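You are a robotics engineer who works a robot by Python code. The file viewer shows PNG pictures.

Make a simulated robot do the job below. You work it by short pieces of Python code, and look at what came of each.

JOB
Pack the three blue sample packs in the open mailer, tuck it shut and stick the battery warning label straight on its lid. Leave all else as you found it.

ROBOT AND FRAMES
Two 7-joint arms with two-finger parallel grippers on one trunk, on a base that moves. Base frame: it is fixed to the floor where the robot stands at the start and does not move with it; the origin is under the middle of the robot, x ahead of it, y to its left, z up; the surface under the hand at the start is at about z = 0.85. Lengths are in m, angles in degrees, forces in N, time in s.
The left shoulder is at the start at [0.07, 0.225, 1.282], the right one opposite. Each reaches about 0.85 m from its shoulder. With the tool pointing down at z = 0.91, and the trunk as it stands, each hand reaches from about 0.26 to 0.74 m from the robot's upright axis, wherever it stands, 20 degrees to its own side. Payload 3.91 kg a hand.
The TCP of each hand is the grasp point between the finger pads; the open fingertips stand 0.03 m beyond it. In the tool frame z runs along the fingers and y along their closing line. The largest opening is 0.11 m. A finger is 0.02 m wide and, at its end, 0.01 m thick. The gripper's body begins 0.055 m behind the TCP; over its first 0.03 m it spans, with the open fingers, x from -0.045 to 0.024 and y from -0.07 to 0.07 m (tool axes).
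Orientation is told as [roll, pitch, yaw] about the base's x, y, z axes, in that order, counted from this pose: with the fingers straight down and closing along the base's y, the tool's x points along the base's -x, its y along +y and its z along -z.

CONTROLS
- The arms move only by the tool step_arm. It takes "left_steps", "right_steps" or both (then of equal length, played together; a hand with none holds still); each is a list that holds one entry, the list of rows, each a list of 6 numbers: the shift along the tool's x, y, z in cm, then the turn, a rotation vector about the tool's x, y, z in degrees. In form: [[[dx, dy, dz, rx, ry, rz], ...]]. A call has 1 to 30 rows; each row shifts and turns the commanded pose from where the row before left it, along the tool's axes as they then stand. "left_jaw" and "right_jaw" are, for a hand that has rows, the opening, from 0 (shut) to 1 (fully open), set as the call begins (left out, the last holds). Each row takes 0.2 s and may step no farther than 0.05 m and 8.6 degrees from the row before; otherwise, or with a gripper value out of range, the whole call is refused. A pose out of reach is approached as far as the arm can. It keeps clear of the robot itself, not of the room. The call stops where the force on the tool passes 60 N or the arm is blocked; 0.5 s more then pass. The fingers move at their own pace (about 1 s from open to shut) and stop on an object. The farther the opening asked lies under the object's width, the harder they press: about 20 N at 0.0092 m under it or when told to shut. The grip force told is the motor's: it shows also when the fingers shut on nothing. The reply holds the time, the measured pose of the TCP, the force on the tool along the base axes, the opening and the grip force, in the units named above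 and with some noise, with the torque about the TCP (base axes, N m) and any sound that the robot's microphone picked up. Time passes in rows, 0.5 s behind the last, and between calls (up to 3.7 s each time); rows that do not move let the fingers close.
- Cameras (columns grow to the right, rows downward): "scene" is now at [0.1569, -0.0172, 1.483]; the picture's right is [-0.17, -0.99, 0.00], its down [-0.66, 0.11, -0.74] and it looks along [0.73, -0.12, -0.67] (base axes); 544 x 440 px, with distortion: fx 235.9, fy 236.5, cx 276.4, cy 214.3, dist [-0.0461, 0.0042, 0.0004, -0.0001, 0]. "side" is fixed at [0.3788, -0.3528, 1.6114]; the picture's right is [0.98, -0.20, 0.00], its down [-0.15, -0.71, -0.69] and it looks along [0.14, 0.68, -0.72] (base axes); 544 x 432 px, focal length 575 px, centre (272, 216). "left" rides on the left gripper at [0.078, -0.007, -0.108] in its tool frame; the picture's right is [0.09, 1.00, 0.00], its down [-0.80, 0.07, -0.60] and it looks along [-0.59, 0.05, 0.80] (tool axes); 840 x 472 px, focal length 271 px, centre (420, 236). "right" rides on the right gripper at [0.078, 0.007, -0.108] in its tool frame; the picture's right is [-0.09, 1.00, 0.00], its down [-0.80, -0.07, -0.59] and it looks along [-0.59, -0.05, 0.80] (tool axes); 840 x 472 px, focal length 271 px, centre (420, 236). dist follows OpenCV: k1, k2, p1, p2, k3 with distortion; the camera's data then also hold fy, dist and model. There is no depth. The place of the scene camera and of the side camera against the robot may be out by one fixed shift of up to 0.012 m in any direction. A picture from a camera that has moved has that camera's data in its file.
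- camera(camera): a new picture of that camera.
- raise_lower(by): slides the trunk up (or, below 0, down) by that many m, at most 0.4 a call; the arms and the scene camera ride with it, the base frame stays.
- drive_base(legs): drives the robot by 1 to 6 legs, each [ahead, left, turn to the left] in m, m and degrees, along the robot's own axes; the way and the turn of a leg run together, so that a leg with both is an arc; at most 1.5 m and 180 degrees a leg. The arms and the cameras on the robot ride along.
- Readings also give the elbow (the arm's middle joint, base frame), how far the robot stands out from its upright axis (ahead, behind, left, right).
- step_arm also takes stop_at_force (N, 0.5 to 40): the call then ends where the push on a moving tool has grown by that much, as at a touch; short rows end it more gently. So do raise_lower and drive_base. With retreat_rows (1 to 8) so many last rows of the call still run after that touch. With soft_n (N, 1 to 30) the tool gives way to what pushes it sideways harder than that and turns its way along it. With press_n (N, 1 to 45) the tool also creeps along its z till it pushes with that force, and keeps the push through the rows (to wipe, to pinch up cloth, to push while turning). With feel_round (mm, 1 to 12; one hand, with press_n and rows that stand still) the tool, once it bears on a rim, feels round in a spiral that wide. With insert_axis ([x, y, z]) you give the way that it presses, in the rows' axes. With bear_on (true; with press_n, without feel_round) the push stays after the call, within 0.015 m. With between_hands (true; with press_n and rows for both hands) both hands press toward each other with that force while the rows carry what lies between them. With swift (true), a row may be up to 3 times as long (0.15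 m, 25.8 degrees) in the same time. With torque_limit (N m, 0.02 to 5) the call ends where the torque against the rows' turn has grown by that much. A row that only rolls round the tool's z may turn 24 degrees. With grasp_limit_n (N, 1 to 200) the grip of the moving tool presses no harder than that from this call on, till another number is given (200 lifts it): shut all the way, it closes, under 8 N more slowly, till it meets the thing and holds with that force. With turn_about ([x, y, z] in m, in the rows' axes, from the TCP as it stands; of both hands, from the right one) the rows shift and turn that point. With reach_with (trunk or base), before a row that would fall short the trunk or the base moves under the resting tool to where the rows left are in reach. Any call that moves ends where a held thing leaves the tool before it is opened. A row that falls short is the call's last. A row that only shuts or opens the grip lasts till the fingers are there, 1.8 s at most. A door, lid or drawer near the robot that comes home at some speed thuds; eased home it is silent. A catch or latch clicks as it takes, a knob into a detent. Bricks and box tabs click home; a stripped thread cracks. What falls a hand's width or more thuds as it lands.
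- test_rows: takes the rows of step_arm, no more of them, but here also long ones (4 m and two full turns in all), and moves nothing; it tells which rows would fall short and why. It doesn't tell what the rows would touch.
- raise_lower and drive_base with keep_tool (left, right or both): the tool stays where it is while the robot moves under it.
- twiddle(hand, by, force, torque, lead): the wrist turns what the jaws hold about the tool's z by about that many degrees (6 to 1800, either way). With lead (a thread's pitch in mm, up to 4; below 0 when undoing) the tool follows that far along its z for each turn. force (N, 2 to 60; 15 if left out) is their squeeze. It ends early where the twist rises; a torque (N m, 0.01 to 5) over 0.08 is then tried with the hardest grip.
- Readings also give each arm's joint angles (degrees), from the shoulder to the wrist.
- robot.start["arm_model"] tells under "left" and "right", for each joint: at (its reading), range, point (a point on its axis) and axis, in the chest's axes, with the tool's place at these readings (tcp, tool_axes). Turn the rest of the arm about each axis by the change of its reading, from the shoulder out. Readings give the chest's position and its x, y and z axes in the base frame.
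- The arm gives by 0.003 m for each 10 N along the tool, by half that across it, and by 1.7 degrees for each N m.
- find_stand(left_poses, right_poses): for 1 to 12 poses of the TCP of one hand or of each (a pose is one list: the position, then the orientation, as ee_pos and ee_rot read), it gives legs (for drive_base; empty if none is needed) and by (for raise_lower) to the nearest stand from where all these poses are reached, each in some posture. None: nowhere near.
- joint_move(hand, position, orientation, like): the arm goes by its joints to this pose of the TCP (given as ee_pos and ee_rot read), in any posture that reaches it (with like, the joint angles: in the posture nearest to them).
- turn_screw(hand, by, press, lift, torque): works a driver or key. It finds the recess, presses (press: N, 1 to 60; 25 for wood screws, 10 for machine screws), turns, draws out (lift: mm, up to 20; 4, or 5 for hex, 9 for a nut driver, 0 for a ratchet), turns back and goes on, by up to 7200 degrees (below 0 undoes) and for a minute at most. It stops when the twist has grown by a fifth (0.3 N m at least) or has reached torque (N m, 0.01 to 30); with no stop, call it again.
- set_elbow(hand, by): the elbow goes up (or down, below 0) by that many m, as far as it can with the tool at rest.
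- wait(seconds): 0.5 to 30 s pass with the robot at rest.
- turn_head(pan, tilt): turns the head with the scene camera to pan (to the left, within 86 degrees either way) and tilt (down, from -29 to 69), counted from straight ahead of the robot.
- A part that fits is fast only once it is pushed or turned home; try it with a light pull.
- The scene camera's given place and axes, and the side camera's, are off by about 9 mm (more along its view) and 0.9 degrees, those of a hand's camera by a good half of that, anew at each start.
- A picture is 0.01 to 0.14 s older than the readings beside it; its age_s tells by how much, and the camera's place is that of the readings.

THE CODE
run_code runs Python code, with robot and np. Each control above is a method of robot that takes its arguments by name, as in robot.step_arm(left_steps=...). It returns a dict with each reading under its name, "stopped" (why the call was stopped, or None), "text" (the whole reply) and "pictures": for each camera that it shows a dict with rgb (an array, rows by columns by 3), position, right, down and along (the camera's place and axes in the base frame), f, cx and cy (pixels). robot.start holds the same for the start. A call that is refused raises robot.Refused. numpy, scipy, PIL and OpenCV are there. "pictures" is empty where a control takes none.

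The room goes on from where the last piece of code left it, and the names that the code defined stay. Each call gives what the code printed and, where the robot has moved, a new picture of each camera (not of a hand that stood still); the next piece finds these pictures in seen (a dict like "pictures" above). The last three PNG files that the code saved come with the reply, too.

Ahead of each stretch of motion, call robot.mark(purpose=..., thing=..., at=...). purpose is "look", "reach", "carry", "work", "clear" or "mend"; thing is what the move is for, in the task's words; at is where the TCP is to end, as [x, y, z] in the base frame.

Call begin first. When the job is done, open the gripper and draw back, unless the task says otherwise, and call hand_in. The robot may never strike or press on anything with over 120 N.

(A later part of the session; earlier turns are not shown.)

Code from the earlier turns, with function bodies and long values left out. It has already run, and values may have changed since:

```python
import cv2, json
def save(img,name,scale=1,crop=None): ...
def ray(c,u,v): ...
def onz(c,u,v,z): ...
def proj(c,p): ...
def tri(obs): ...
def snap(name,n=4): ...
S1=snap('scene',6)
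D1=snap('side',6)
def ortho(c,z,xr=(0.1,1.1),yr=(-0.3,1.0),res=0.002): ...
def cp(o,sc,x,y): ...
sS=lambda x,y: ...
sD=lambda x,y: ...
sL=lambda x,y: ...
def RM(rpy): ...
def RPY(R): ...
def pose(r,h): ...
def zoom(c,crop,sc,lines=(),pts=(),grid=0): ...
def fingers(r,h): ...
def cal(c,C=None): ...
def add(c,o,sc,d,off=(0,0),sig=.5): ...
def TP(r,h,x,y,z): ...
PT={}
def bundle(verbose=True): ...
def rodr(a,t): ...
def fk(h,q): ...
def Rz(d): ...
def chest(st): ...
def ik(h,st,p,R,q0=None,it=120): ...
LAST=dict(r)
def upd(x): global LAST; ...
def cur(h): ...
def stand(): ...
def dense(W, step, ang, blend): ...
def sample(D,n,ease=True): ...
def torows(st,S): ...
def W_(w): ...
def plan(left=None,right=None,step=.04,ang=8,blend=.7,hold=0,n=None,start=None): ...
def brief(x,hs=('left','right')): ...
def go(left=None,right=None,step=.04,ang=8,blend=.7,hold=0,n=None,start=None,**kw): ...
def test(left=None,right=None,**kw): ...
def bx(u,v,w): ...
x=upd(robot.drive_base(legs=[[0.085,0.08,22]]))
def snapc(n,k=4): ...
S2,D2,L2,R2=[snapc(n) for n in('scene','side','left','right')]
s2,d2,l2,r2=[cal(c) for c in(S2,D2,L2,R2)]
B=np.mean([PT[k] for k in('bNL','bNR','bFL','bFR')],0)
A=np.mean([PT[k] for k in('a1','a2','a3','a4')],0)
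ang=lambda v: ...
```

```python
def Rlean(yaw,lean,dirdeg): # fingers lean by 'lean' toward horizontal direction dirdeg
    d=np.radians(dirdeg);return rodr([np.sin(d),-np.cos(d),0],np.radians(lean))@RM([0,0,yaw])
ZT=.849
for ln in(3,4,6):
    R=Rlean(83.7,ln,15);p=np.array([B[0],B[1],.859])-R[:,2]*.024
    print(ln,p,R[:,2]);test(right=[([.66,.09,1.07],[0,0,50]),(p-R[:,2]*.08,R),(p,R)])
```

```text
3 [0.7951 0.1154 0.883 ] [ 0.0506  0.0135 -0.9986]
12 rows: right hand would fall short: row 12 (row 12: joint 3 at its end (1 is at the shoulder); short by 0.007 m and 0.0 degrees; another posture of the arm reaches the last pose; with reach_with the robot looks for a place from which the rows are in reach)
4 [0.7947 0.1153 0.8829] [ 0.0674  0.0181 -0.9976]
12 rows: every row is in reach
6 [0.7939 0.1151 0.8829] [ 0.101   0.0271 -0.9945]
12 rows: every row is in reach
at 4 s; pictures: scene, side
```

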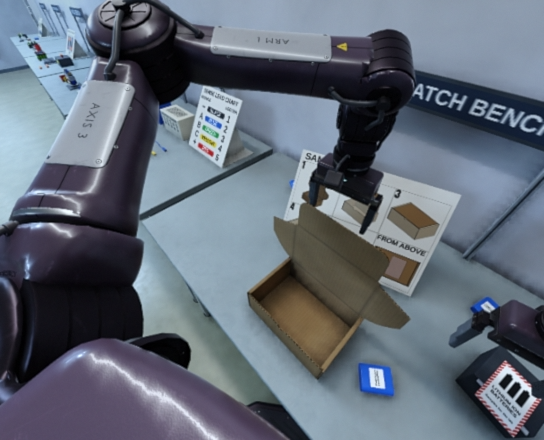

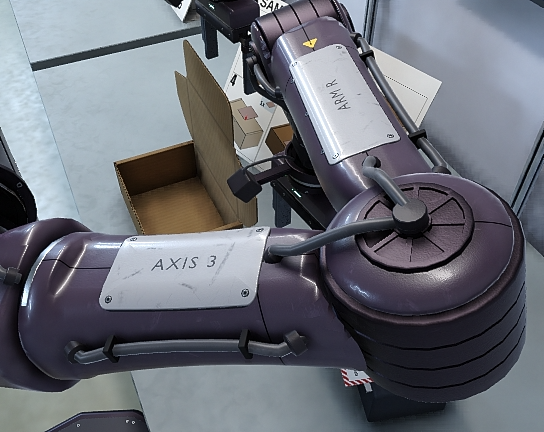

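```python
RB=Rlean(83.7,4,15);pB=np.array([B[0],B[1],.859])-RB[:,2]*.0265
robot.mark(purpose='reach',thing='far blue sample pack',at=pB.tolist())
x=go(right=[([.66,.09,1.07],[0,0,50]),(pB-RB[:,2]*.085,RB),(pB-RB[:,2]*.045,RB)],right_jaw=.82)
R3=snapc('right');r3=cal(R3);D3=snapc('side');X3=x
save(zoom(r3,(200,60,640,320),3,[[PT[k] for k in('bNL','bNR','bFR','bFL','bNL')]]+fingers(x,'right')),'a.png')
```

```text
t 6.5 stopped: None | base [0.0655, 0.0937, 22.2] chest z 1.2807
  right [0.7933, 0.1149, 0.9306] [-4.0, -1.4, 83.8] F [0.6, -0.3, -0.3] T [-0.03, -0.01, -0.01] open 0.0901 0.1 q [89.3, 9.6, -130.8, 28.5, -62.6, 32.2, 57.0]
  > right joints allow a turn about the tool's z of: [120.0, -240.0]
at 7 s; pictures: scene, right, side, a.png
```

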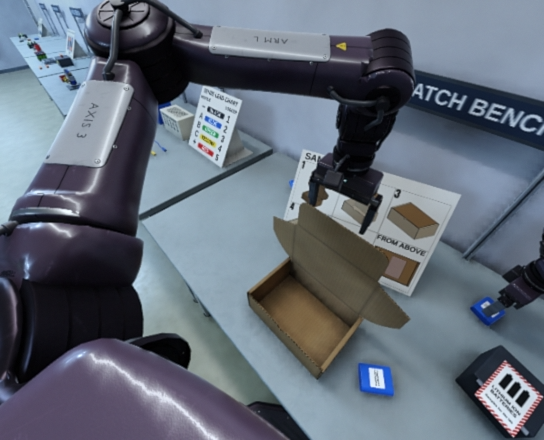

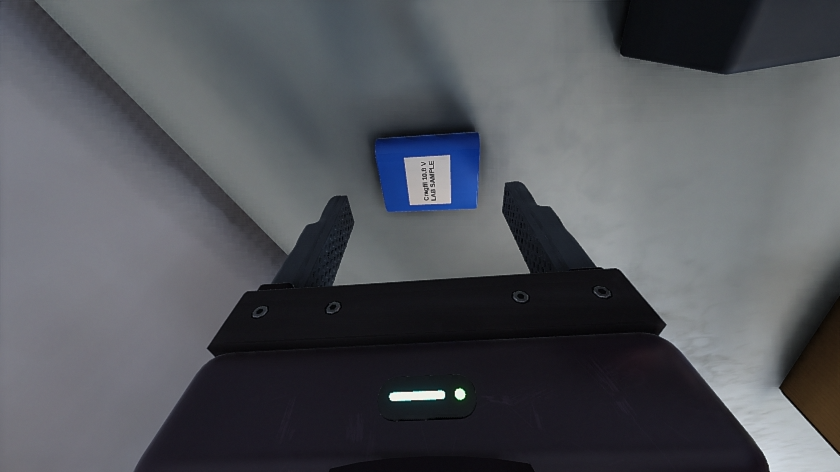

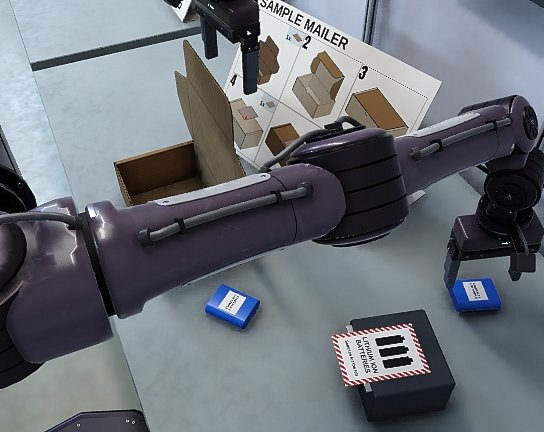

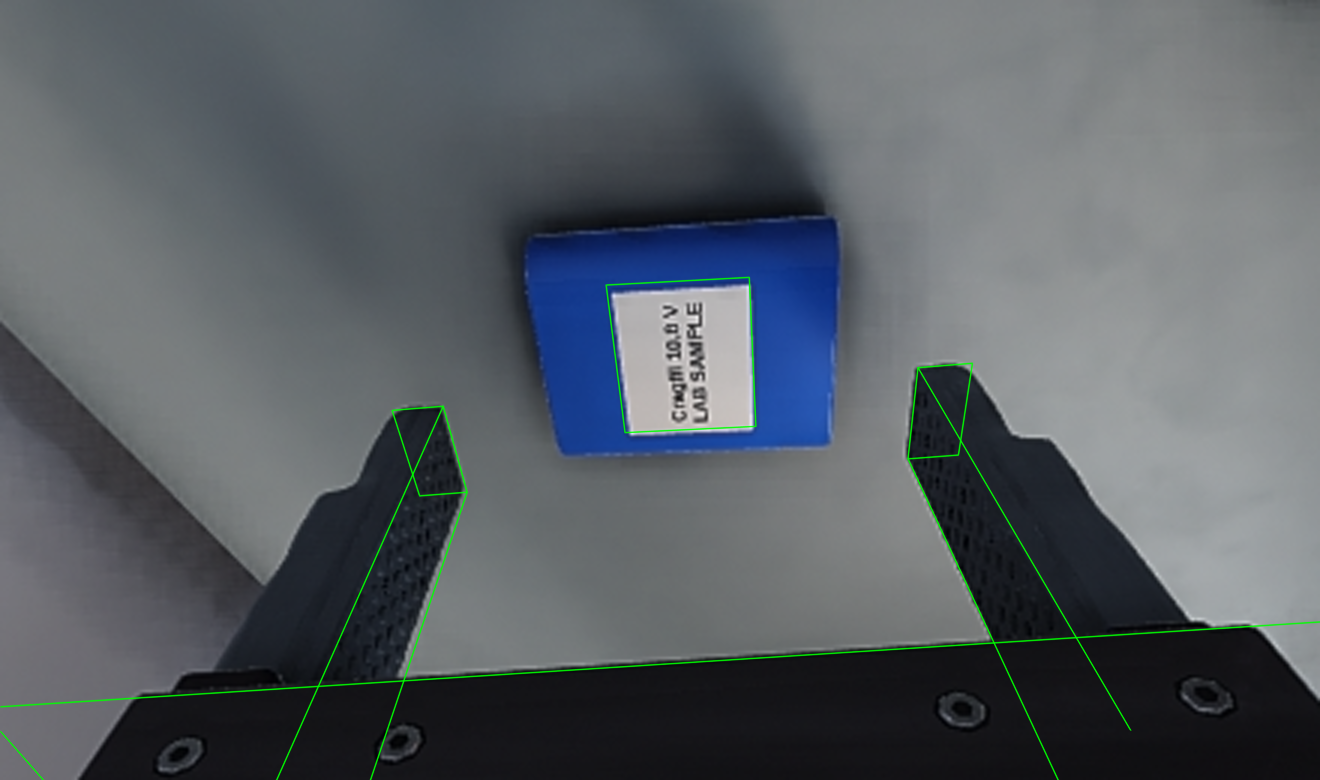

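```python
add(R3,(200,60),3,dict(bFR=(611,293),bNR=(749,285),bNL=(753,430),bFL=(630,436)))
add(R3,(200,60),3,[(TP(X3,'right',.01,-.045,.03),(443,407)),(TP(X3,'right',-.01,-.045,.03),(466,492)),(TP(X3,'right',.01,.045,.03),(918,368)),(TP(X3,'right',-.01,.045,.03),(908,458))],sig=1)
x=go(right=[(pB,RB)],step=.018)
if not x['stopped']:
    x=upd(robot.step_arm(right_steps=[[[0]*6]],right_jaw=0));brief(x,['right'])
```

```text
t 7.7 stopped: None | base [0.0655, 0.0937, 22.2] chest z 1.2807
  right [0.7961, 0.1156, 0.8856] [-3.8, -1.3, 83.9] F [0.5, -0.5, -0.6] T [0.01, -0.01, -0.03] open 0.0901 0.1 q [81.5, 3.8, -139.9, 16.9, -55.4, 40.6, 60.6]
  > right joints allow a turn about the tool's z of: [110.0, -240.0]
t 9.4 stopped: None | base [0.0655, 0.0937, 22.2] chest z 1.2807
  right [0.7959, 0.1156, 0.8854] [-3.5, -1.6, 83.9] F [0.7, -0.1, 0.3] T [-0.01, -0.03, 0.03] open 0.0683 19.8 q [81.3, 3.6, -140.8, 16.4, -55.0, 42.0, 60.8]
  > left_mean force: [-0.07, 0.04, -0.16]
  > right_mean force: [-0.08, -0.09, 0.12]
  > right joints allow a turn about the tool's z of: [110.0, -240.0]
at 9 s; pictures: scene, right, side
```

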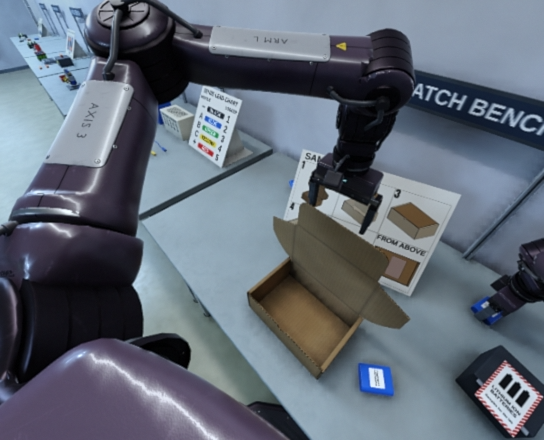

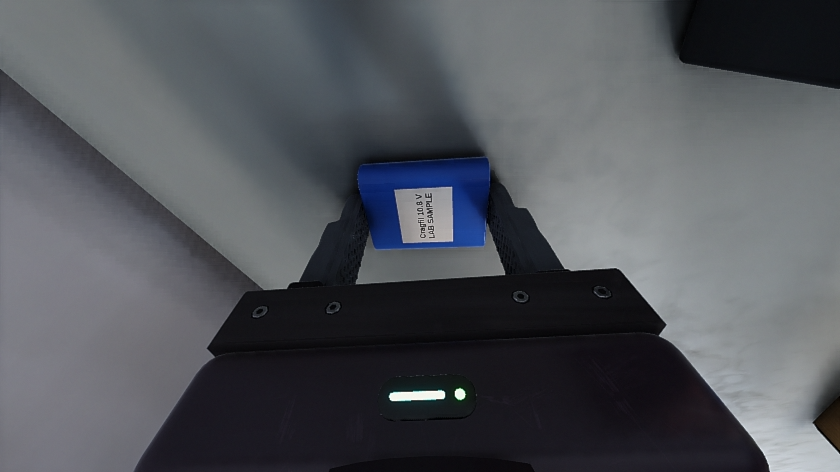

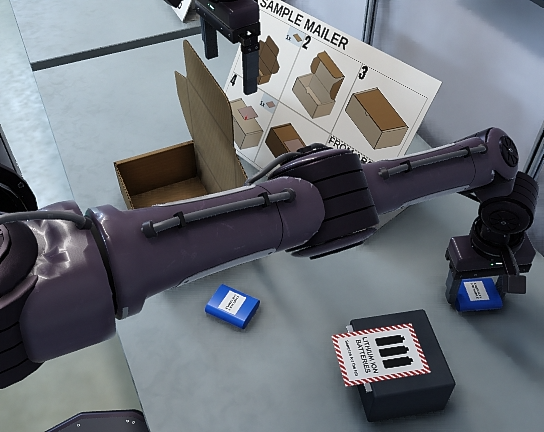

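```python
robot.mark(purpose='carry',thing='far blue sample pack',at=bx(-.07,-.058,-.046).tolist())
x=go(right=[(pB+[-.01,0,.09],RB),([.63,-.04,1.11],[0,0,105])])
for st in[(-.02,.5,0,0),(0,.5,0,0),(0,.45,-5,0),(-.02,.55,5,0),(0.0,.5,5,-.05)]:
    q,e,mg,P=ik('left',st,[.64,.82,.885],RM([0,0,-60]));print(st,'edge',round(.273-st[0]*.973-st[1]*.23,3),q.round(0),round(e,4),round(mg),P[3].round(2),P[4].round(3))
```

```text
t 12.8 stopped: None | base [0.0655, 0.0937, 22.2] chest z 1.2819
  right [0.6236, -0.0425, 1.1127] [0.1, 0.2, 104.5] F [-0.2, 1.1, -1.2] T [-0.06, 0.03, -0.02] open 0.0683 19.5 q [134.8, 56.6, -131.0, 103.4, -83.2, 21.6, 46.9]
  > right joints allow a turn about the tool's z of: [120.0, -220.0]
(-0.02, 0.5, 0, 0) edge 0.177 [  82.   10. -146.   19.  -53.   48.   60.] 0.0 1 [0.34 0.76 1.23] [0.608 0.772 1.127]
(0, 0.5, 0, 0) edge 0.158 [  85.   18. -128.   30.  -63.   30.   51.] 0.0 19 [0.36 0.8  1.24] [0.623 0.785 1.142]
(0, 0.45, -5, 0) edge 0.17 [  85.   32. -125.   35.  -63.   27.   46.] 0.0 21 [0.36 0.78 1.25] [0.627 0.787 1.144]
(-0.02, 0.55, 5, 0) edge 0.166 [  77.   -4. -147.    7.  -57.   51.   59.] 0.0156 0 [0.32 0.77 1.2 ] [0.594 0.768 1.126]
(0.0, 0.5, 5, -0.05) edge 0.158 [  89.    8. -137.   25.  -65.   41.   52.] 0.0 10 [0.34 0.78 1.21] [0.618 0.774 1.134]
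at 13 s; pictures: scene, right, side
```

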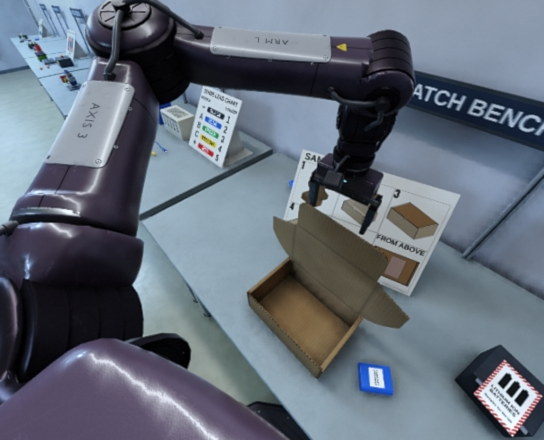

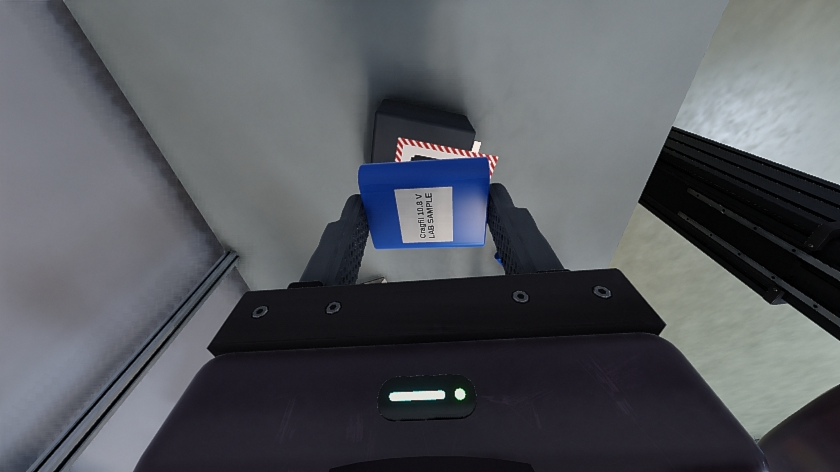

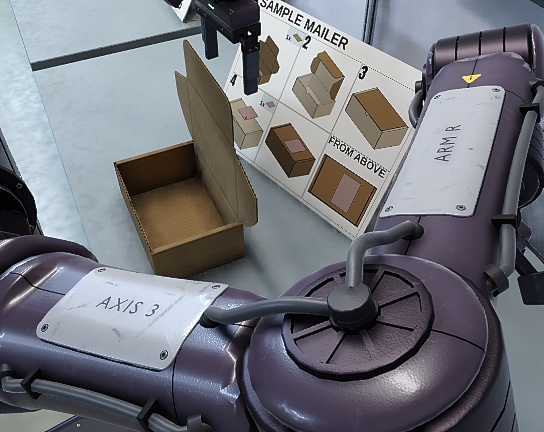

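```python
R4=snapc('right');D4=snapc('side',8);r4=cal(R4)
st=stand()
for uv in[(672,128),(839,178),(640,203),(839,345)]:
    o,d=ray(r4,*uv);d=d[:2]/np.linalg.norm(d[:2]);print('column edge offset',np.cross(np.r_[d,0],np.r_[np.array(st[:2])-o[:2],0])[2])
def leg(to):
    st=stand();th=to[2]-st[2];d=Rz(-(st[2]+th/2))@np.array([to[0]-st[0],to[1]-st[1],0])
    k=1/np.sinc(np.radians(th)/2/np.pi);return [float(d[0]*k),float(d[1]*k),float(th)]
robot.mark(purpose='reach',thing='blue sample pack behind the instruction board',at=[.64,.82,.884])
x=upd(robot.drive_base(legs=[leg((0.0,.505,-2.5))]));brief(x)
S5=snapc('scene',8);s5=cal(S5);uv=proj(s5,[.64,.82,.86]).astype(int);print(uv)
save(zoom(s5,(uv[0]-50,uv[1]-50,uv[0]+70,uv[1]+50),10,pts=[[.557,.697,1.113],[.431,.623,.849],[.594,.72,.849]]),'a.png')
```

```text
column edge offset -0.1406114336203344
column edge offset -0.15277744560192563
column edge offset 0.01905247762924811
column edge offset 0.010722106688693223
t 15.9 stopped: None | base [0.0001, 0.5066, -2.9] chest z 1.2816
  left [0.5044, 0.65, 1.1374] [0.0, 0.1, -2.7] F [-0.4, 1.1, 1.2] T [0.0, -0.04, 0.01] open 0.11 0.0 q [122.6, 34.2, -112.2, 97.8, -83.7, 25.7, 149.8]
  right [0.453, 0.1531, 1.1127] [0.1, 0.2, 79.9] F [0.5, -0.3, -2.1] T [-0.02, -0.01, -0.03] open 0.0683 19.8 q [134.8, 56.6, -131.0, 103.3, -83.2, 21.7, 46.9]
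[294 223]
at 16 s; pictures: scene, right, left, side, a.png
```

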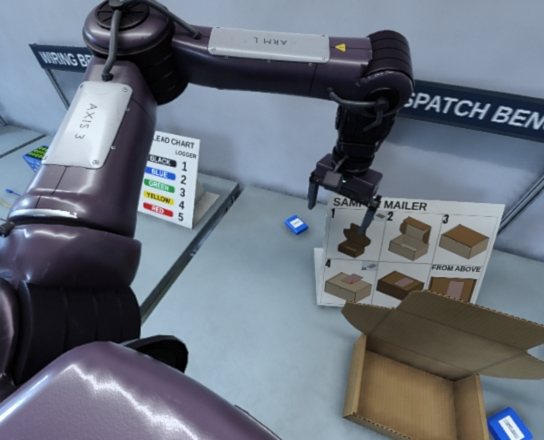

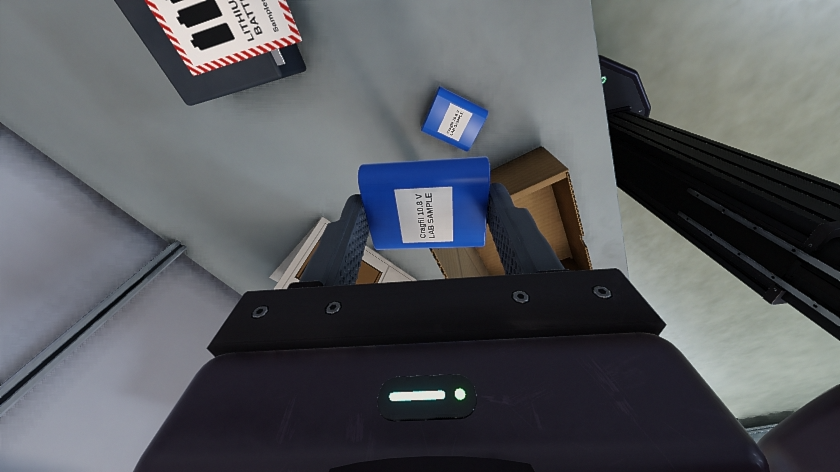

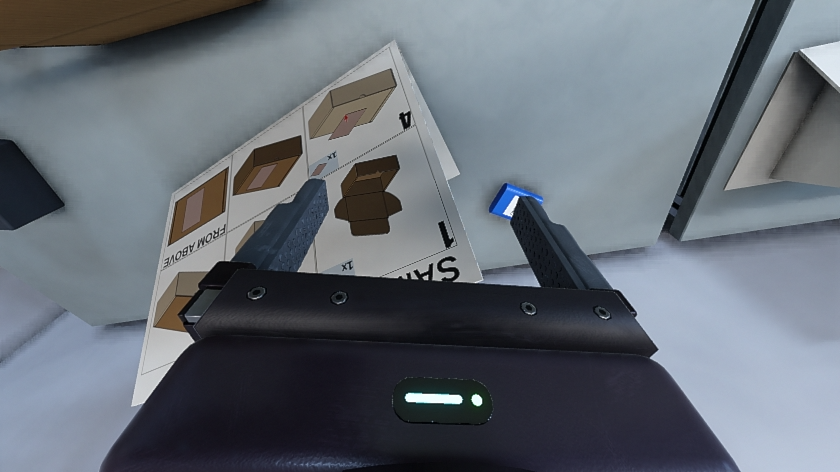

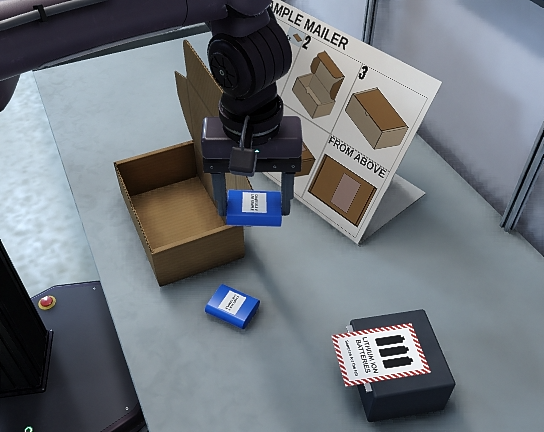

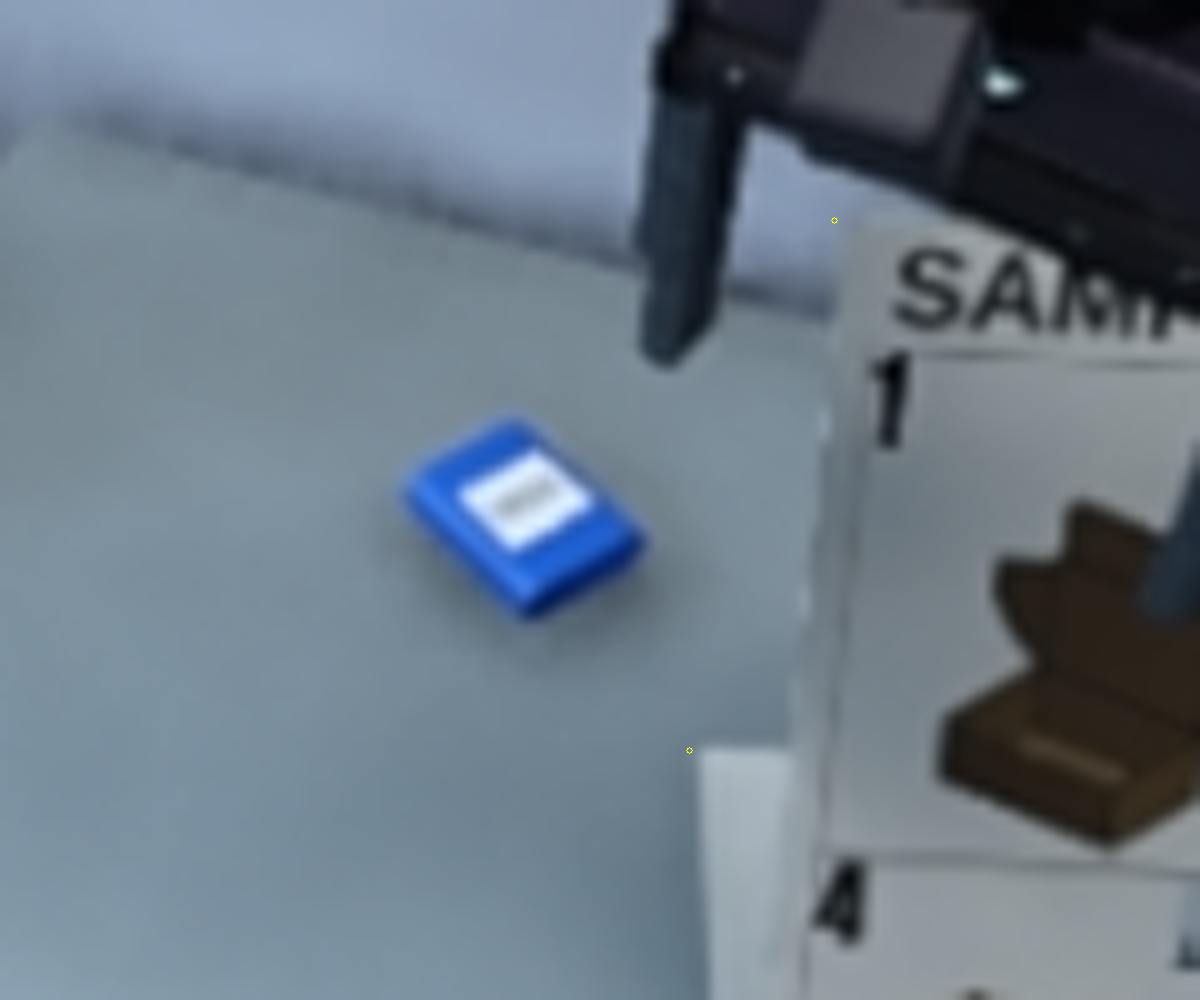

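```python
L5=snapc('left');D5=snapc('side',8);R5=snapc('right');X5=dict(LAST);l5=cal(L5)
Cs=np.array([onz(s5,*cp((244,173),10,*p),.868) for p in[(457,492),(540,448),(597,503),(514,553)]]);C=Cs.mean(0)
print(Cs,C,ang(Cs[0]+Cs[1]-Cs[2]-Cs[3]),ang(Cs[1]+Cs[2]-Cs[0]-Cs[3]))
bBL=onz(l5,394,41,.849);bBR=onz(cal(D4),358.5,243.5,.849);bTR=tri([(cal(S1),329,141),(cal(D1),442,82),(l5,133,405)])[0];print(bBL,bBR,bTR,bBL+bTR-bBR)
def planeview(c,o,a,b,na,nb):
    I,J=np.meshgrid(np.linspace(0,1,na),np.linspace(0,1,nb));P=o+I[...,None]*a+J[...,None]*b
    uv=proj(c,P.reshape(-1,3)).reshape(nb,na,2).astype(np.float32);return cv2.remap(c['rgb'],uv[...,0],uv[...,1],cv2.INTER_CUBIC)
save(np.hstack([planeview(c,bBL+bTR-bBR,bBR-bBL,bBR-bTR,848,600) for c in(cal(D4),l5)]),'a.png')
yC=ang(Cs[0]+Cs[1]-Cs[2]-Cs[3])-90
WC=[([.51,.76,1.17],[0,0,-10]),([C[0]-.02,C[1]+.02,1.12],[0,0,yC]),([C[0],C[1]+.005,.98],[0,0,yC]),([C[0],C[1],.93],[0,0,yC])]
test(left=WC+[([C[0],C[1],.884],[0,0,yC])])
```

```text
[[0.6309 0.8352 0.868 ]
 [0.666  0.8226 0.868 ]
 [0.6549 0.7926 0.868 ]
 [0.6184 0.804  0.868 ]] [0.6425 0.8136 0.868 ] 68.86343040459838 -18.505853437070158
[0.4337 0.6152 0.849 ] [0.6512 0.2602 0.849 ] [0.7768 0.3357 1.1127] [0.5592 0.6907 1.1127]
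15 rows: every row is in reach
at 16 s; pictures: scene, side, a.png
```

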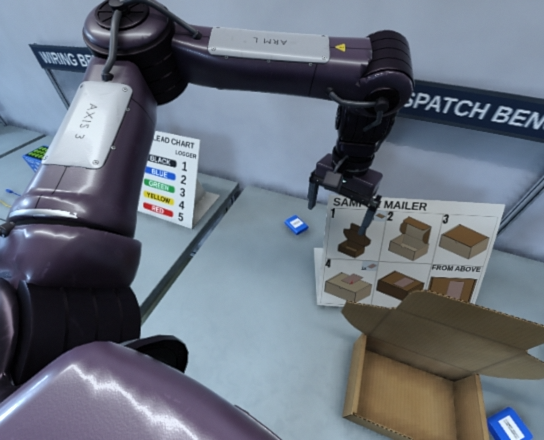

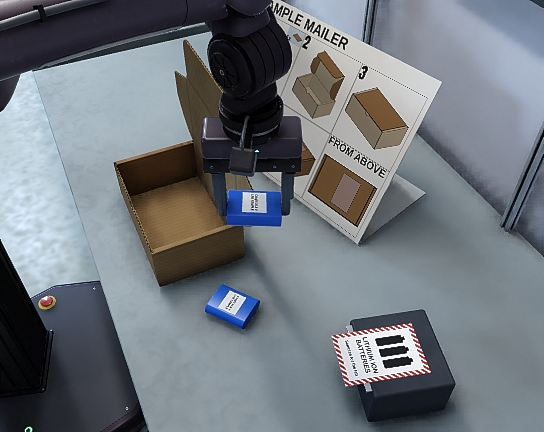

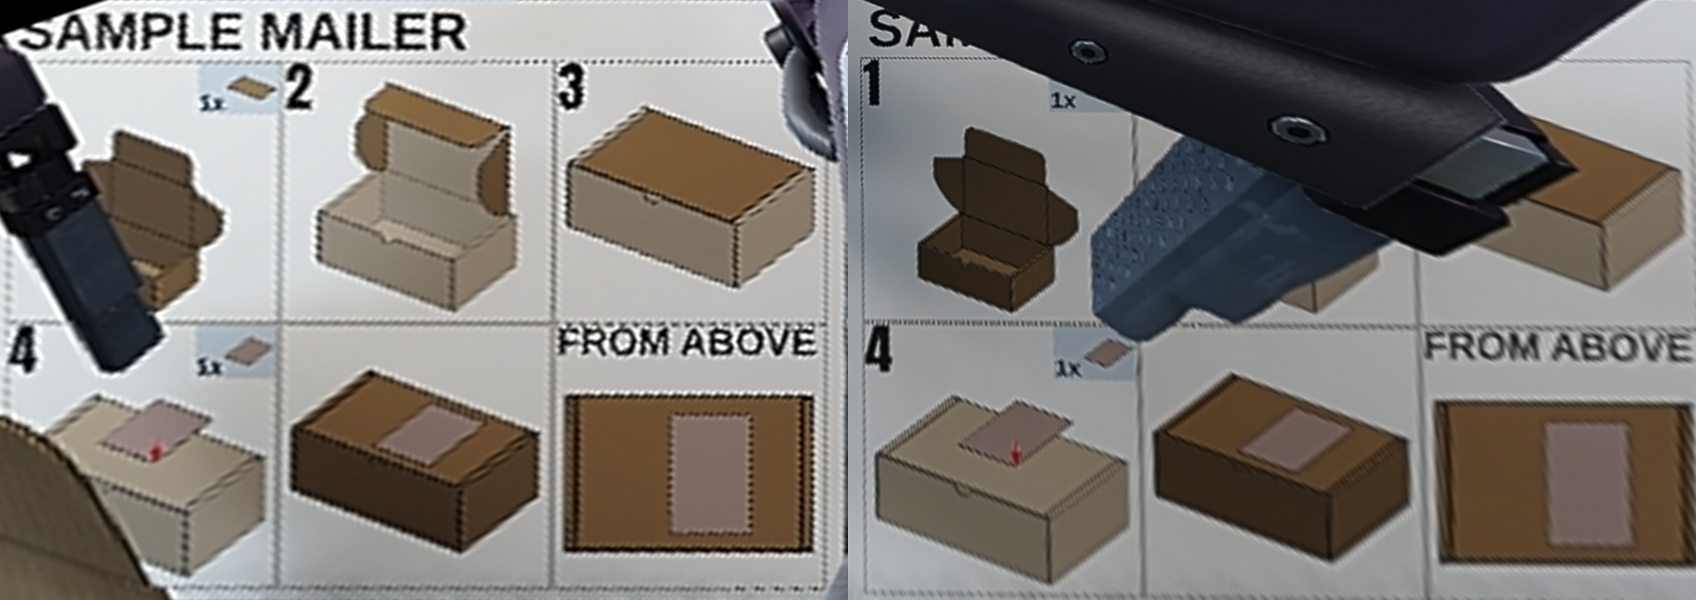

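```python
yC=-19.5
WC=[([.51,.77,1.17],[0,0,-10]),([C[0]-.03,C[1]+.02,1.12],[0,0,yC]),([C[0],C[1]+.005,.98],[0,0,yC]),([C[0],C[1],.93],[0,0,yC])]
robot.mark(purpose='reach',thing='blue sample pack behind the instruction board',at=[float(C[0]),float(C[1]),.884])
x=go(left=WC,left_jaw=.82)
L6=snapc('left');l6=cal(L6);X6=x
save(zoom(l6,(200,60,640,320),3,[list(Cs)+[Cs[0]]]+fingers(x,'left')),'a.png')
```

```text
t 19.8 stopped: None | base [0.0, 0.5066, -2.9] chest z 1.2837
  left [0.64, 0.8131, 0.9301] [-0.1, -0.1, -19.3] F [0.4, 0.2, -0.1] T [-0.02, 0.01, -0.02] open 0.0901 0.1 q [93.4, 29.0, -123.9, 48.6, -66.3, 23.1, 97.0]
  > left joints allow a turn about the tool's z of: [280.0, -90.0]
at 20 s; pictures: scene, left, side, a.png
```

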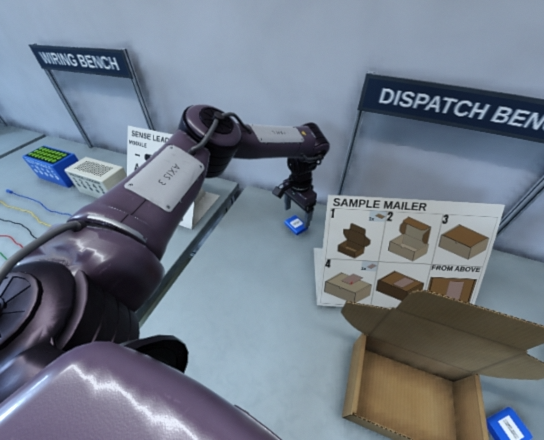

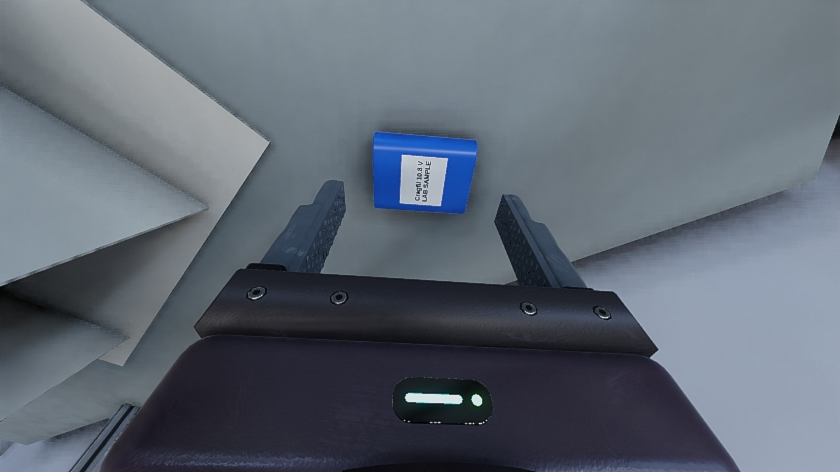

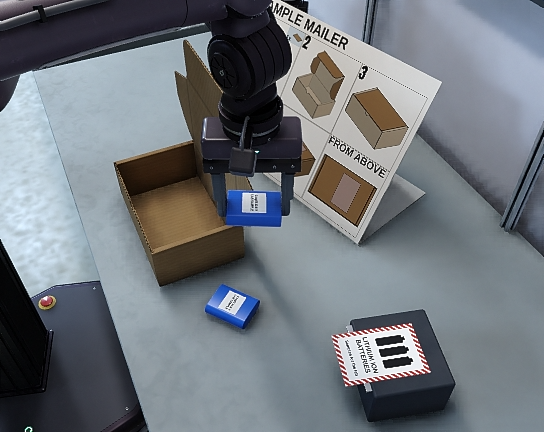

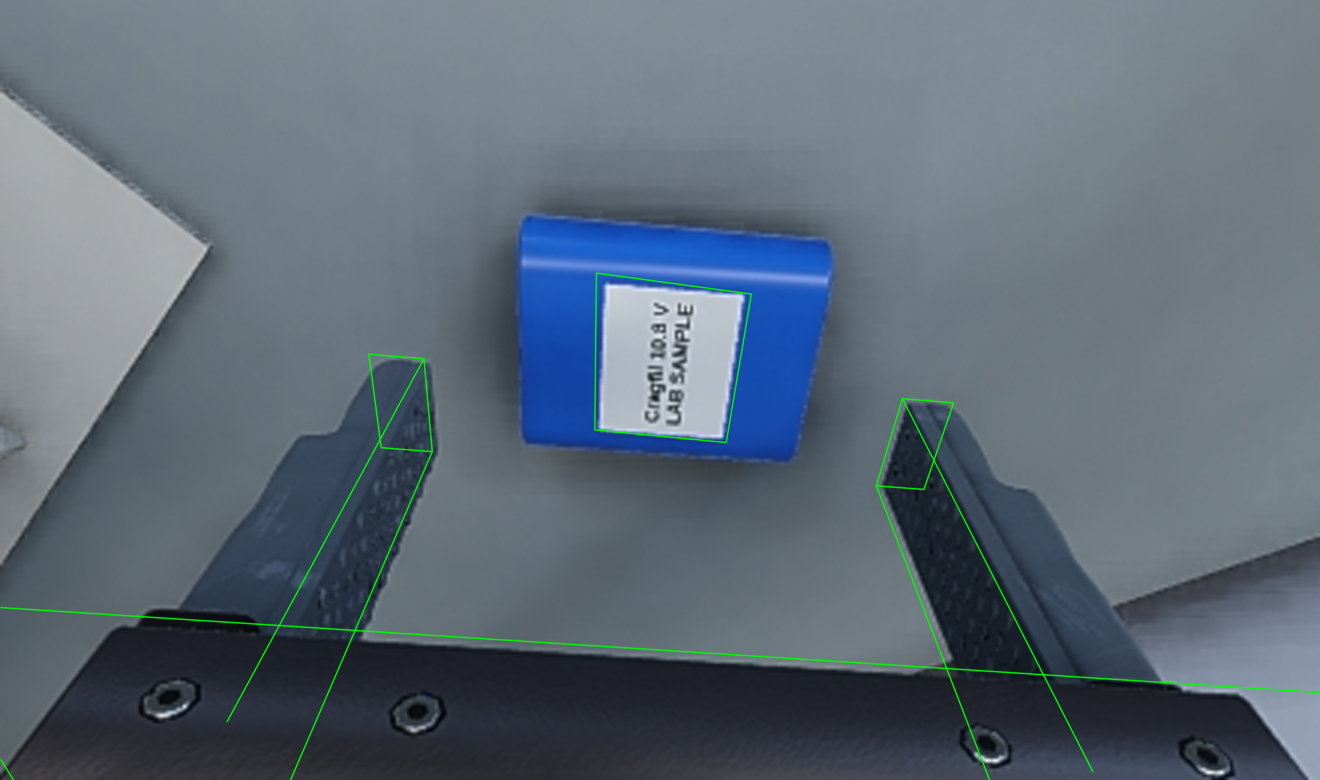

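```python
Cs=np.array([onz(l6,*cp((200,60),3,*p),.868) for p in[(745,294),(722,439),(598,428),(605,284)]]);C=Cs.mean(0)
yC=(ang(Cs[0]+Cs[1]-Cs[2]-Cs[3])-90+ang(Cs[1]+Cs[2]-Cs[0]-Cs[3]))/2;print(C,yC)
x=go(left=[([C[0],C[1],.883],[0,0,yC])],step=.018)
if not x['stopped']:
    x=upd(robot.step_arm(left_steps=[[[0]*6]],left_jaw=0));brief(x,['left'])
if not x['stopped'] and .06<x['left_opening']<.075:
    robot.mark(purpose='carry',thing='blue sample pack',at=bx(-.07,.058,-.046).tolist())
    x=go(left=[([C[0]-.01,C[1]+.005,.98],[0,0,yC]),([.54,.83,1.06],[0,0,-55]),([.45,.77,1.09],[0,0,-88])])
```

```text
[0.6429 0.8137 0.868 ] -19.132476354993166
t 20.8 stopped: None | base [0.0001, 0.5066, -2.9] chest z 1.2837
  left [0.6453, 0.8139, 0.882] [-0.1, 0.0, -19.3] F [-0.2, -0.1, 0.5] T [0.01, 0.04, 0.0] open 0.0901 0.1 q [86.5, 24.8, -124.7, 39.8, -62.2, 24.7, 95.5]
  > left joints allow a turn about the tool's z of: [280.0, -100.0]
t 22.0 stopped: None | base [0.0001, 0.5066, -2.9] chest z 1.2837
  left [0.6442, 0.8146, 0.8837] [-0.2, 0.0, -19.3] F [0.6, -0.3, 0.7] T [-0.05, -0.03, 0.01] open 0.0676 19.4 q [86.6, 24.9, -124.6, 39.9, -62.3, 24.6, 95.5]
  > left_mean force: [0.02, -0.03, 0.21]
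  > right_mean force: [0.21, 0.18, -1.47]
  > left joints allow a turn about the tool's z of: [280.0, -100.0]
t 25.2 stopped: None | base [0.0, 0.5066, -2.9] chest z 1.2823
  left [0.4503, 0.7696, 1.0893] [0.1, 0.2, -87.9] F [0.1, 0.5, -2.1] T [0.02, 0.0, -0.02] open 0.0675 19.7 q [130.9, 57.2, -126.2, 114.4, -81.0, 18.4, 56.7]
  > left joints allow a turn about the tool's z of: [230.0, -110.0]
at 25 s; pictures: scene, left, side
```

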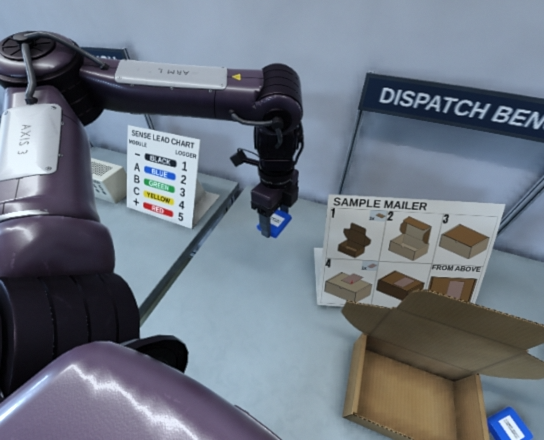

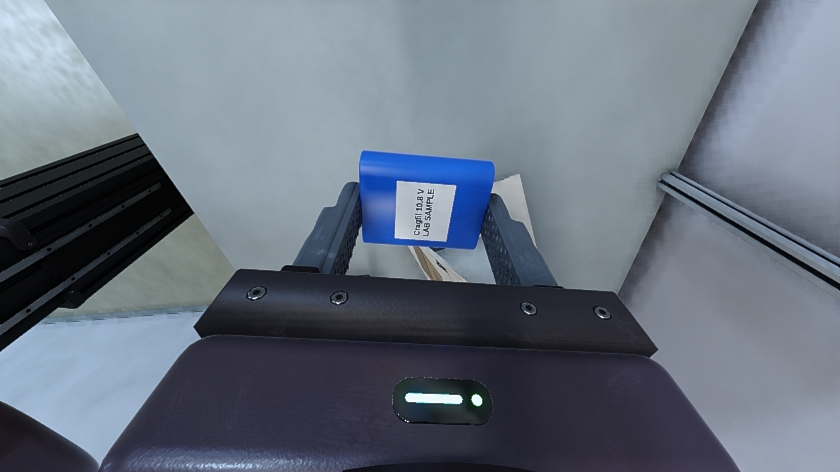

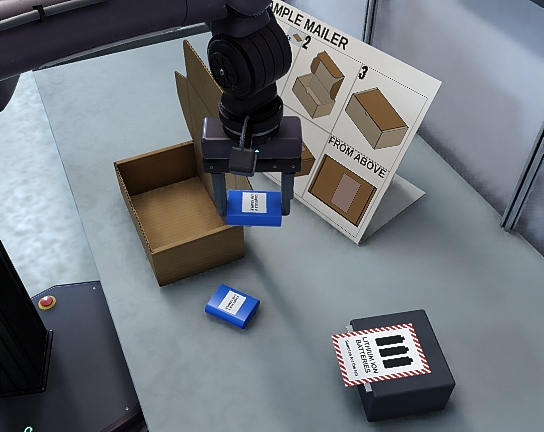

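```python
HC=(PT['BLt']+PT['BRt'])/2;YB=ang(PT['BLt']-PT['BRt']+PT['FLt']-PT['FRt'])-90;print(HC,YB)
def gridded(im,x0,y0,sx,sy,st=.02):
    im=im.copy();H,Wd=im.shape[:2]
    for k in np.arange(-1,1,st):
        X=int(round((k-x0)*sx));Y=int(round((k-y0)*sy))
        if 0<=X<Wd: im[::4,X]=(0,255,0);cv2.putText(im,'%d'%round(k*1000),(X+2,10),0,.35,(255,255,0),1)
        if 0<=Y<H: im[Y,::4]=(0,255,0);cv2.putText(im,'%d'%round(k*1000),(2,Y-2),0,.35,(255,255,0),1)
    return im
def lidview(c,u=0): return gridded(planeview(c,bx(u,.2,.24),bx(0,-.4,0)-HC,np.array([0,0,-.26]),1201,781),.2,.24,-3000,-3000)
save(np.vstack([lidview(s5),lidview(cal(S2))]),'a.png')
def Rdust(side,phi,tilt,camup):
    er=Rz(YB+side*(90+phi))@np.array([1.,0,0]);t=np.radians(tilt);z=-(er*np.sin(t)+np.array([0,0,np.cos(t)]))
    xx=(er*np.cos(t)-np.array([0,0,np.sin(t)]))*(-1 if camup else 1)
    return np.stack([xx,np.cross(z,xx),z],1),er
def Rhor(yaw,down,camright=True):
    z=Rz(yaw)@np.array([np.cos(np.radians(down)),0,-np.sin(np.radians(down))]);xx=Rz(yaw)@np.array([0,-1. if camright else 1.,0])
    return np.stack([xx,np.cross(z,xx),z],1)
for dist in(.54,.6):
    st=tuple(bx(-dist,0,0)[:2])+(14,0);print(st)
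    for camup in(0,1):
        q=np.array([110,45,-120,90,-70,15,50-170*camup])
        for phi in(0,45,90,135):
            R,er=Rdust(1,phi,45,camup);p=bx(0,.1,.09)+er*.06-R[:,2]*.03
            q,e,mg,P=ik('left',st,p,R,q,it=60);print('  L',camup,phi,q.round(0),round(e,4),round(mg),P[3].round(2))
    q=np.array([110,45,-120,90,-70,15,50])
    for nm,p,R in[('box',bx(-.07,0,-.046),RM([0,0,104])),('tuck',bx(.05,-.04,.23),RM([0,0,104])),('lab',[.52,.01,.922],Rhor(-1.5,0)),('put',bx(-.15,-.02,.02),Rhor(14,8))]:
        q,e,mg,P=ik('right',st,p,R,q,it=70);print('  R',nm,q.round(0),round(e,4),round(mg),P[3].round(2),P[4].round(2))
```

```text
[0.4218 0.3835 0.9322] 14.0824697383173
(np.float64(-0.10192823617319535), np.float64(0.2521037065055088), 14, 0)
  L 0 0 [  98.   56. -109.   88.  -48.   41.   45.] 0.0 36 [0.03 0.76 1.3 ]
  L 0 45 [  89.   75. -100.  126.  -36.   -9.   89.] 0.0 18 [-0.07  0.78  1.28]
  L 0 90 [ 81.  42. -88. 130. -84. -52. 172.] 0.0165 0 [0.09 0.72 1.25]
  L 0 135 [  46.   21.  -70.  110.   11. -115.   91.] 0.0461 0 [0.09 0.62 1.09]
  L 1 0 [  99.   56. -111.   88.  -47.   41. -134.] 0.0 36 [0.03 0.76 1.31]
  L 1 45 [  91.   75. -102.  126.  -35.   -9.  -90.] 0.0 18 [-0.06  0.78  1.28]
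  L 1 90 [ 114.   27. -120.  131.  -71.  -40.   12.] 0.0 13 [0.13 0.66 1.38]
  L 1 135 [ 125.  -18. -131.   98.  -77.    7.   60.] 0.0 5 [0.17 0.43 1.43]
  R box [  92.    5. -119.   81.  -62.    6.   77.] 0.0 22 [0.31 0.11 1.28] [0.34 0.37 1.15]
  R tuck [ 126.   -4. -134.   59.  -69.   54.   60.] 0.0 13 [0.25 0.14 1.44] [0.42 0.37 1.4 ]
  R lab [  45.   57. -111.   86.   77.  -36.  -24.] 0.0 7 [ 0.2  -0.16  1.15] [ 0.26 -0.02  0.91]
  R put [-15.  13. -63. 111.  64.  -2. -96.] 0.0 20 [-0.04 -0.02  0.99] [0.02 0.26 0.99]
(np.float64(-0.1601250265648766), np.float64(0.23750461105042286), 14, 0)
  L 0 0 [  97.   44. -110.   70.  -50.   48.   41.] 0.0 34 [0.03 0.71 1.3 ]
  L 0 45 [ 85.  67. -94. 114. -38.  -5.  88.] 0.0 30 [-0.08  0.76  1.27]
  L 0 90 [ 89.  38. -95. 119. -76. -47. 166.] 0.0 6 [0.05 0.69 1.28]
  L 0 135 [  45.   11.  -59.   96.   -6. -115.   96.] 0.0127 0 [0.05 0.56 1.08]
  L 1 0 [  98.   44. -112.   70.  -47.   49. -138.] 0.0 34 [0.03 0.71 1.31]
  L 1 45 [ 88.  67. -97. 114. -37.  -5. -92.] 0.0 30 [-0.08  0.76  1.27]
  L 1 90 [  98.   36. -105.  119.  -70.  -44.  -11.] 0.0 14 [0.06 0.69 1.31]
  L 1 135 [ 119.  -17. -133.   85.  -78.    4.   48.] 0.0 6 [0.12 0.43 1.41]
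  R box [  90.   -0. -120.   64.  -63.   13.   67.] 0.0 21 [0.25 0.12 1.27] [0.33 0.37 1.15]
  R tuck [ 120.  -13. -147.   43.  -60.   65.   59.] 0.0188 0 [0.19 0.17 1.41] [0.4  0.37 1.38]
  R lab [  56.   50. -121.   76.   68.  -42.  -12.] 0.0 16 [ 0.17 -0.14  1.16] [ 0.27 -0.03  0.91]
  R put [ -2.  13. -65. 105.  66. -12. -90.] 0.0 18 [-0.03 -0.02  0.99] [0.02 0.26 0.98]
at 25 s; pictures: a.png
```

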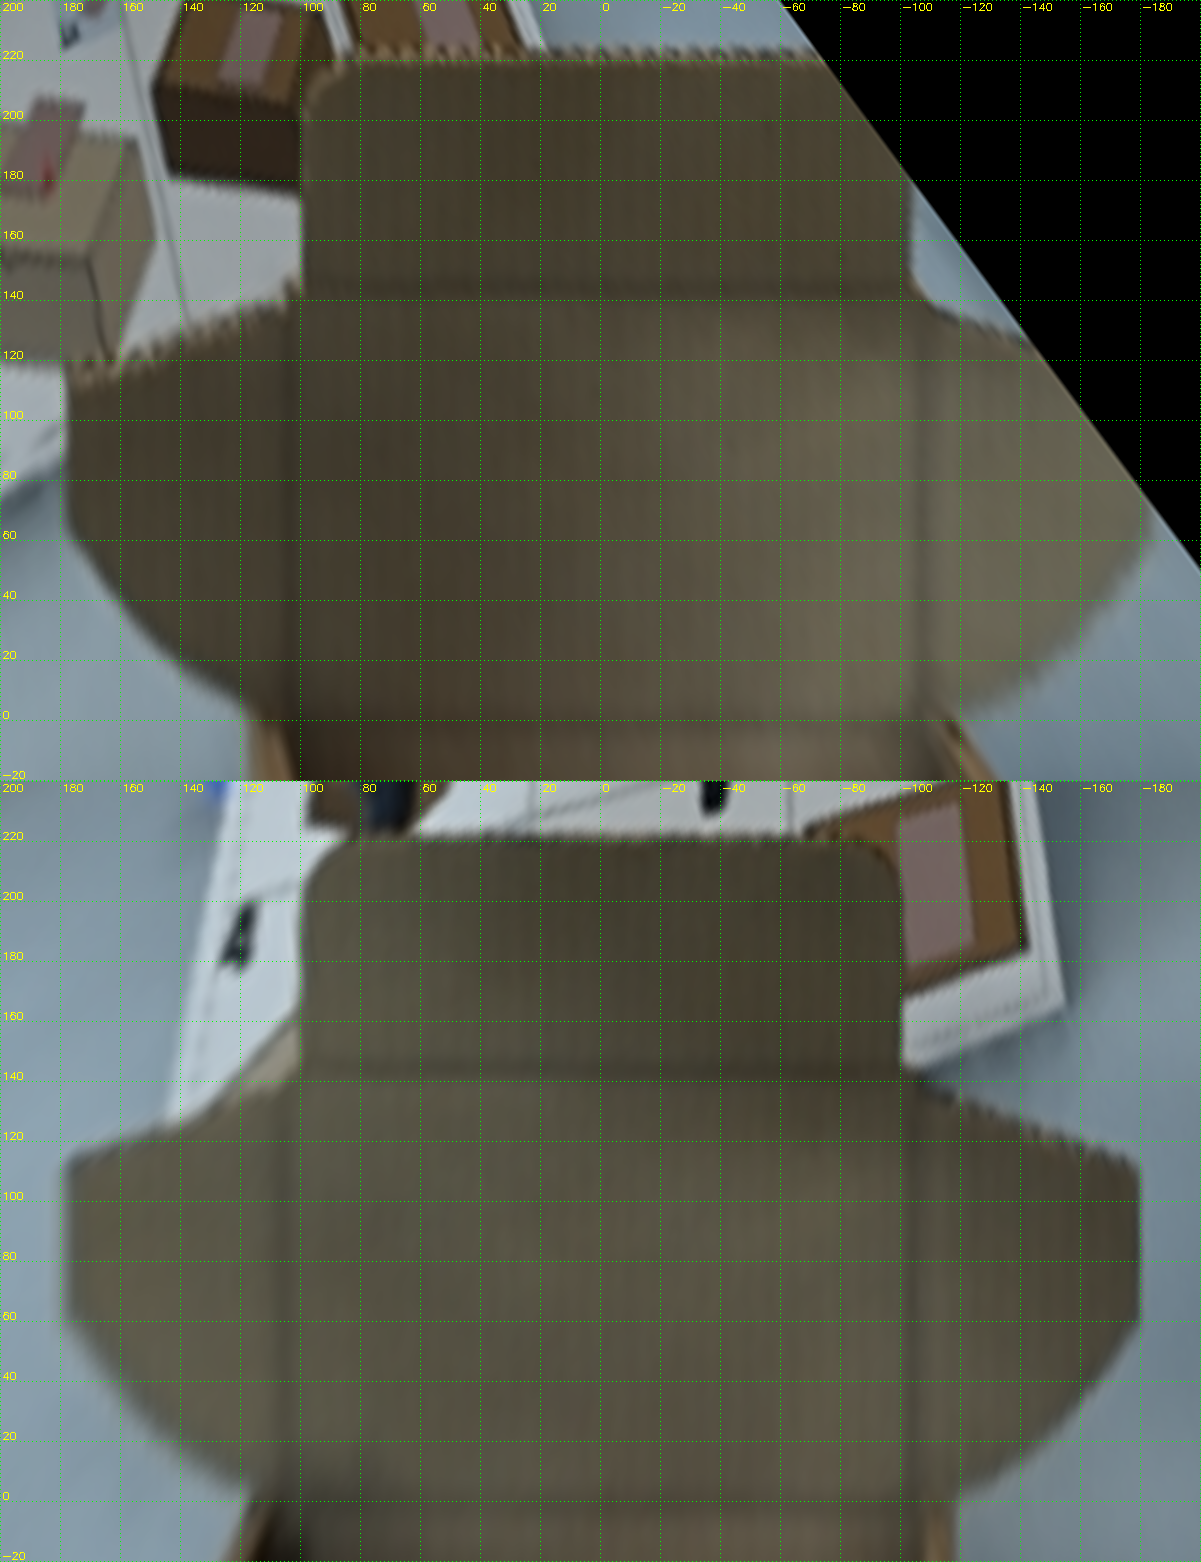

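```python
robot.mark(purpose='carry',thing='two blue sample packs',at=bx(-.07,.058,-.046).tolist())
t3=bx(-.53,-.01,0)
x=upd(robot.drive_base(legs=[leg((t3[0],t3[1],14))]));brief(x)
robot.mark(purpose='look',thing='open mailer',at=list(x['left_ee_pos']))
x=upd(robot.turn_head(pan=0,tilt=48))
S7,D7,L7,R7=[snapc(n,6) for n in('scene','side','left','right')];X7=dict(LAST)
def boxlines(th=90,pl=0,pr=0,ps=0):
    L=[[bx(u,v,0) for u,v in[(0,.117),(-.148,.117),(-.148,-.117),(0,-.117),(0,.117)]]]
    L+=[[bx(u,v,0),bx(u,v,-.083)] for u,v in[(-.148,.117),(-.148,-.117)]]
    t=np.radians(th);e=np.array([-np.cos(t),0,np.sin(t)]);n=np.array([-np.sin(t),0,-np.cos(t)]);V=np.array([0,1.,0])
    Q=lambda s_,v,h:bx(*(e*s_+V*v+n*h))
    L.append([Q(0,.104,0),Q(.144,.104,0),Q(.144,-.104,0),Q(0,-.104,0)])
    for sg,ph in((1,pl),(-1,pr)):
        c_,s_=np.cos(np.radians(ph)),np.sin(np.radians(ph))
        L.append([Q(a,sg*(.104+h*c_),h*s_) for a,h in[(.139,0),(.112,.075),(.06,.075),(.036,.056),(.016,.033),(.003,.012)]])
    c_,s_=np.cos(np.radians(ps)),np.sin(np.radians(ps))
    L.append([Q(.144+h*c_,v,h*s_) for v,h in[(.1,0),(.1,.055),(.093,.071),(.077,.078),(-.077,.078),(-.093,.071),(-.1,.055),(-.1,0)]])
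    return L
save(zoom(cal(S7),(150,100,410,340),5,boxlines()),'a.png')
save(zoom(cal(D7),(80,20,320,340),4,boxlines()),'b.png')
```

```text
t 27.6 stopped: None | base [-0.0862, 0.2494, 14.2] chest z 1.2814
  left [0.2633, 0.631, 1.0905] [0.1, 0.3, -71.3] F [0.5, 0.0, -1.4] T [-0.02, 0.01, 0.0] open 0.0675 20.3 q [131.0, 57.2, -126.1, 114.5, -81.0, 18.5, 56.5]
  right [0.4461, 0.0422, 1.1129] [-0.1, 0.0, 96.9] F [-0.2, -0.3, -2.7] T [0.02, -0.03, 0.02] open 0.0682 20.1 q [134.9, 56.6, -131.0, 103.3, -83.2, 21.7, 46.8]
at 29 s; pictures: scene, right, left, side, a.png, b.png
```

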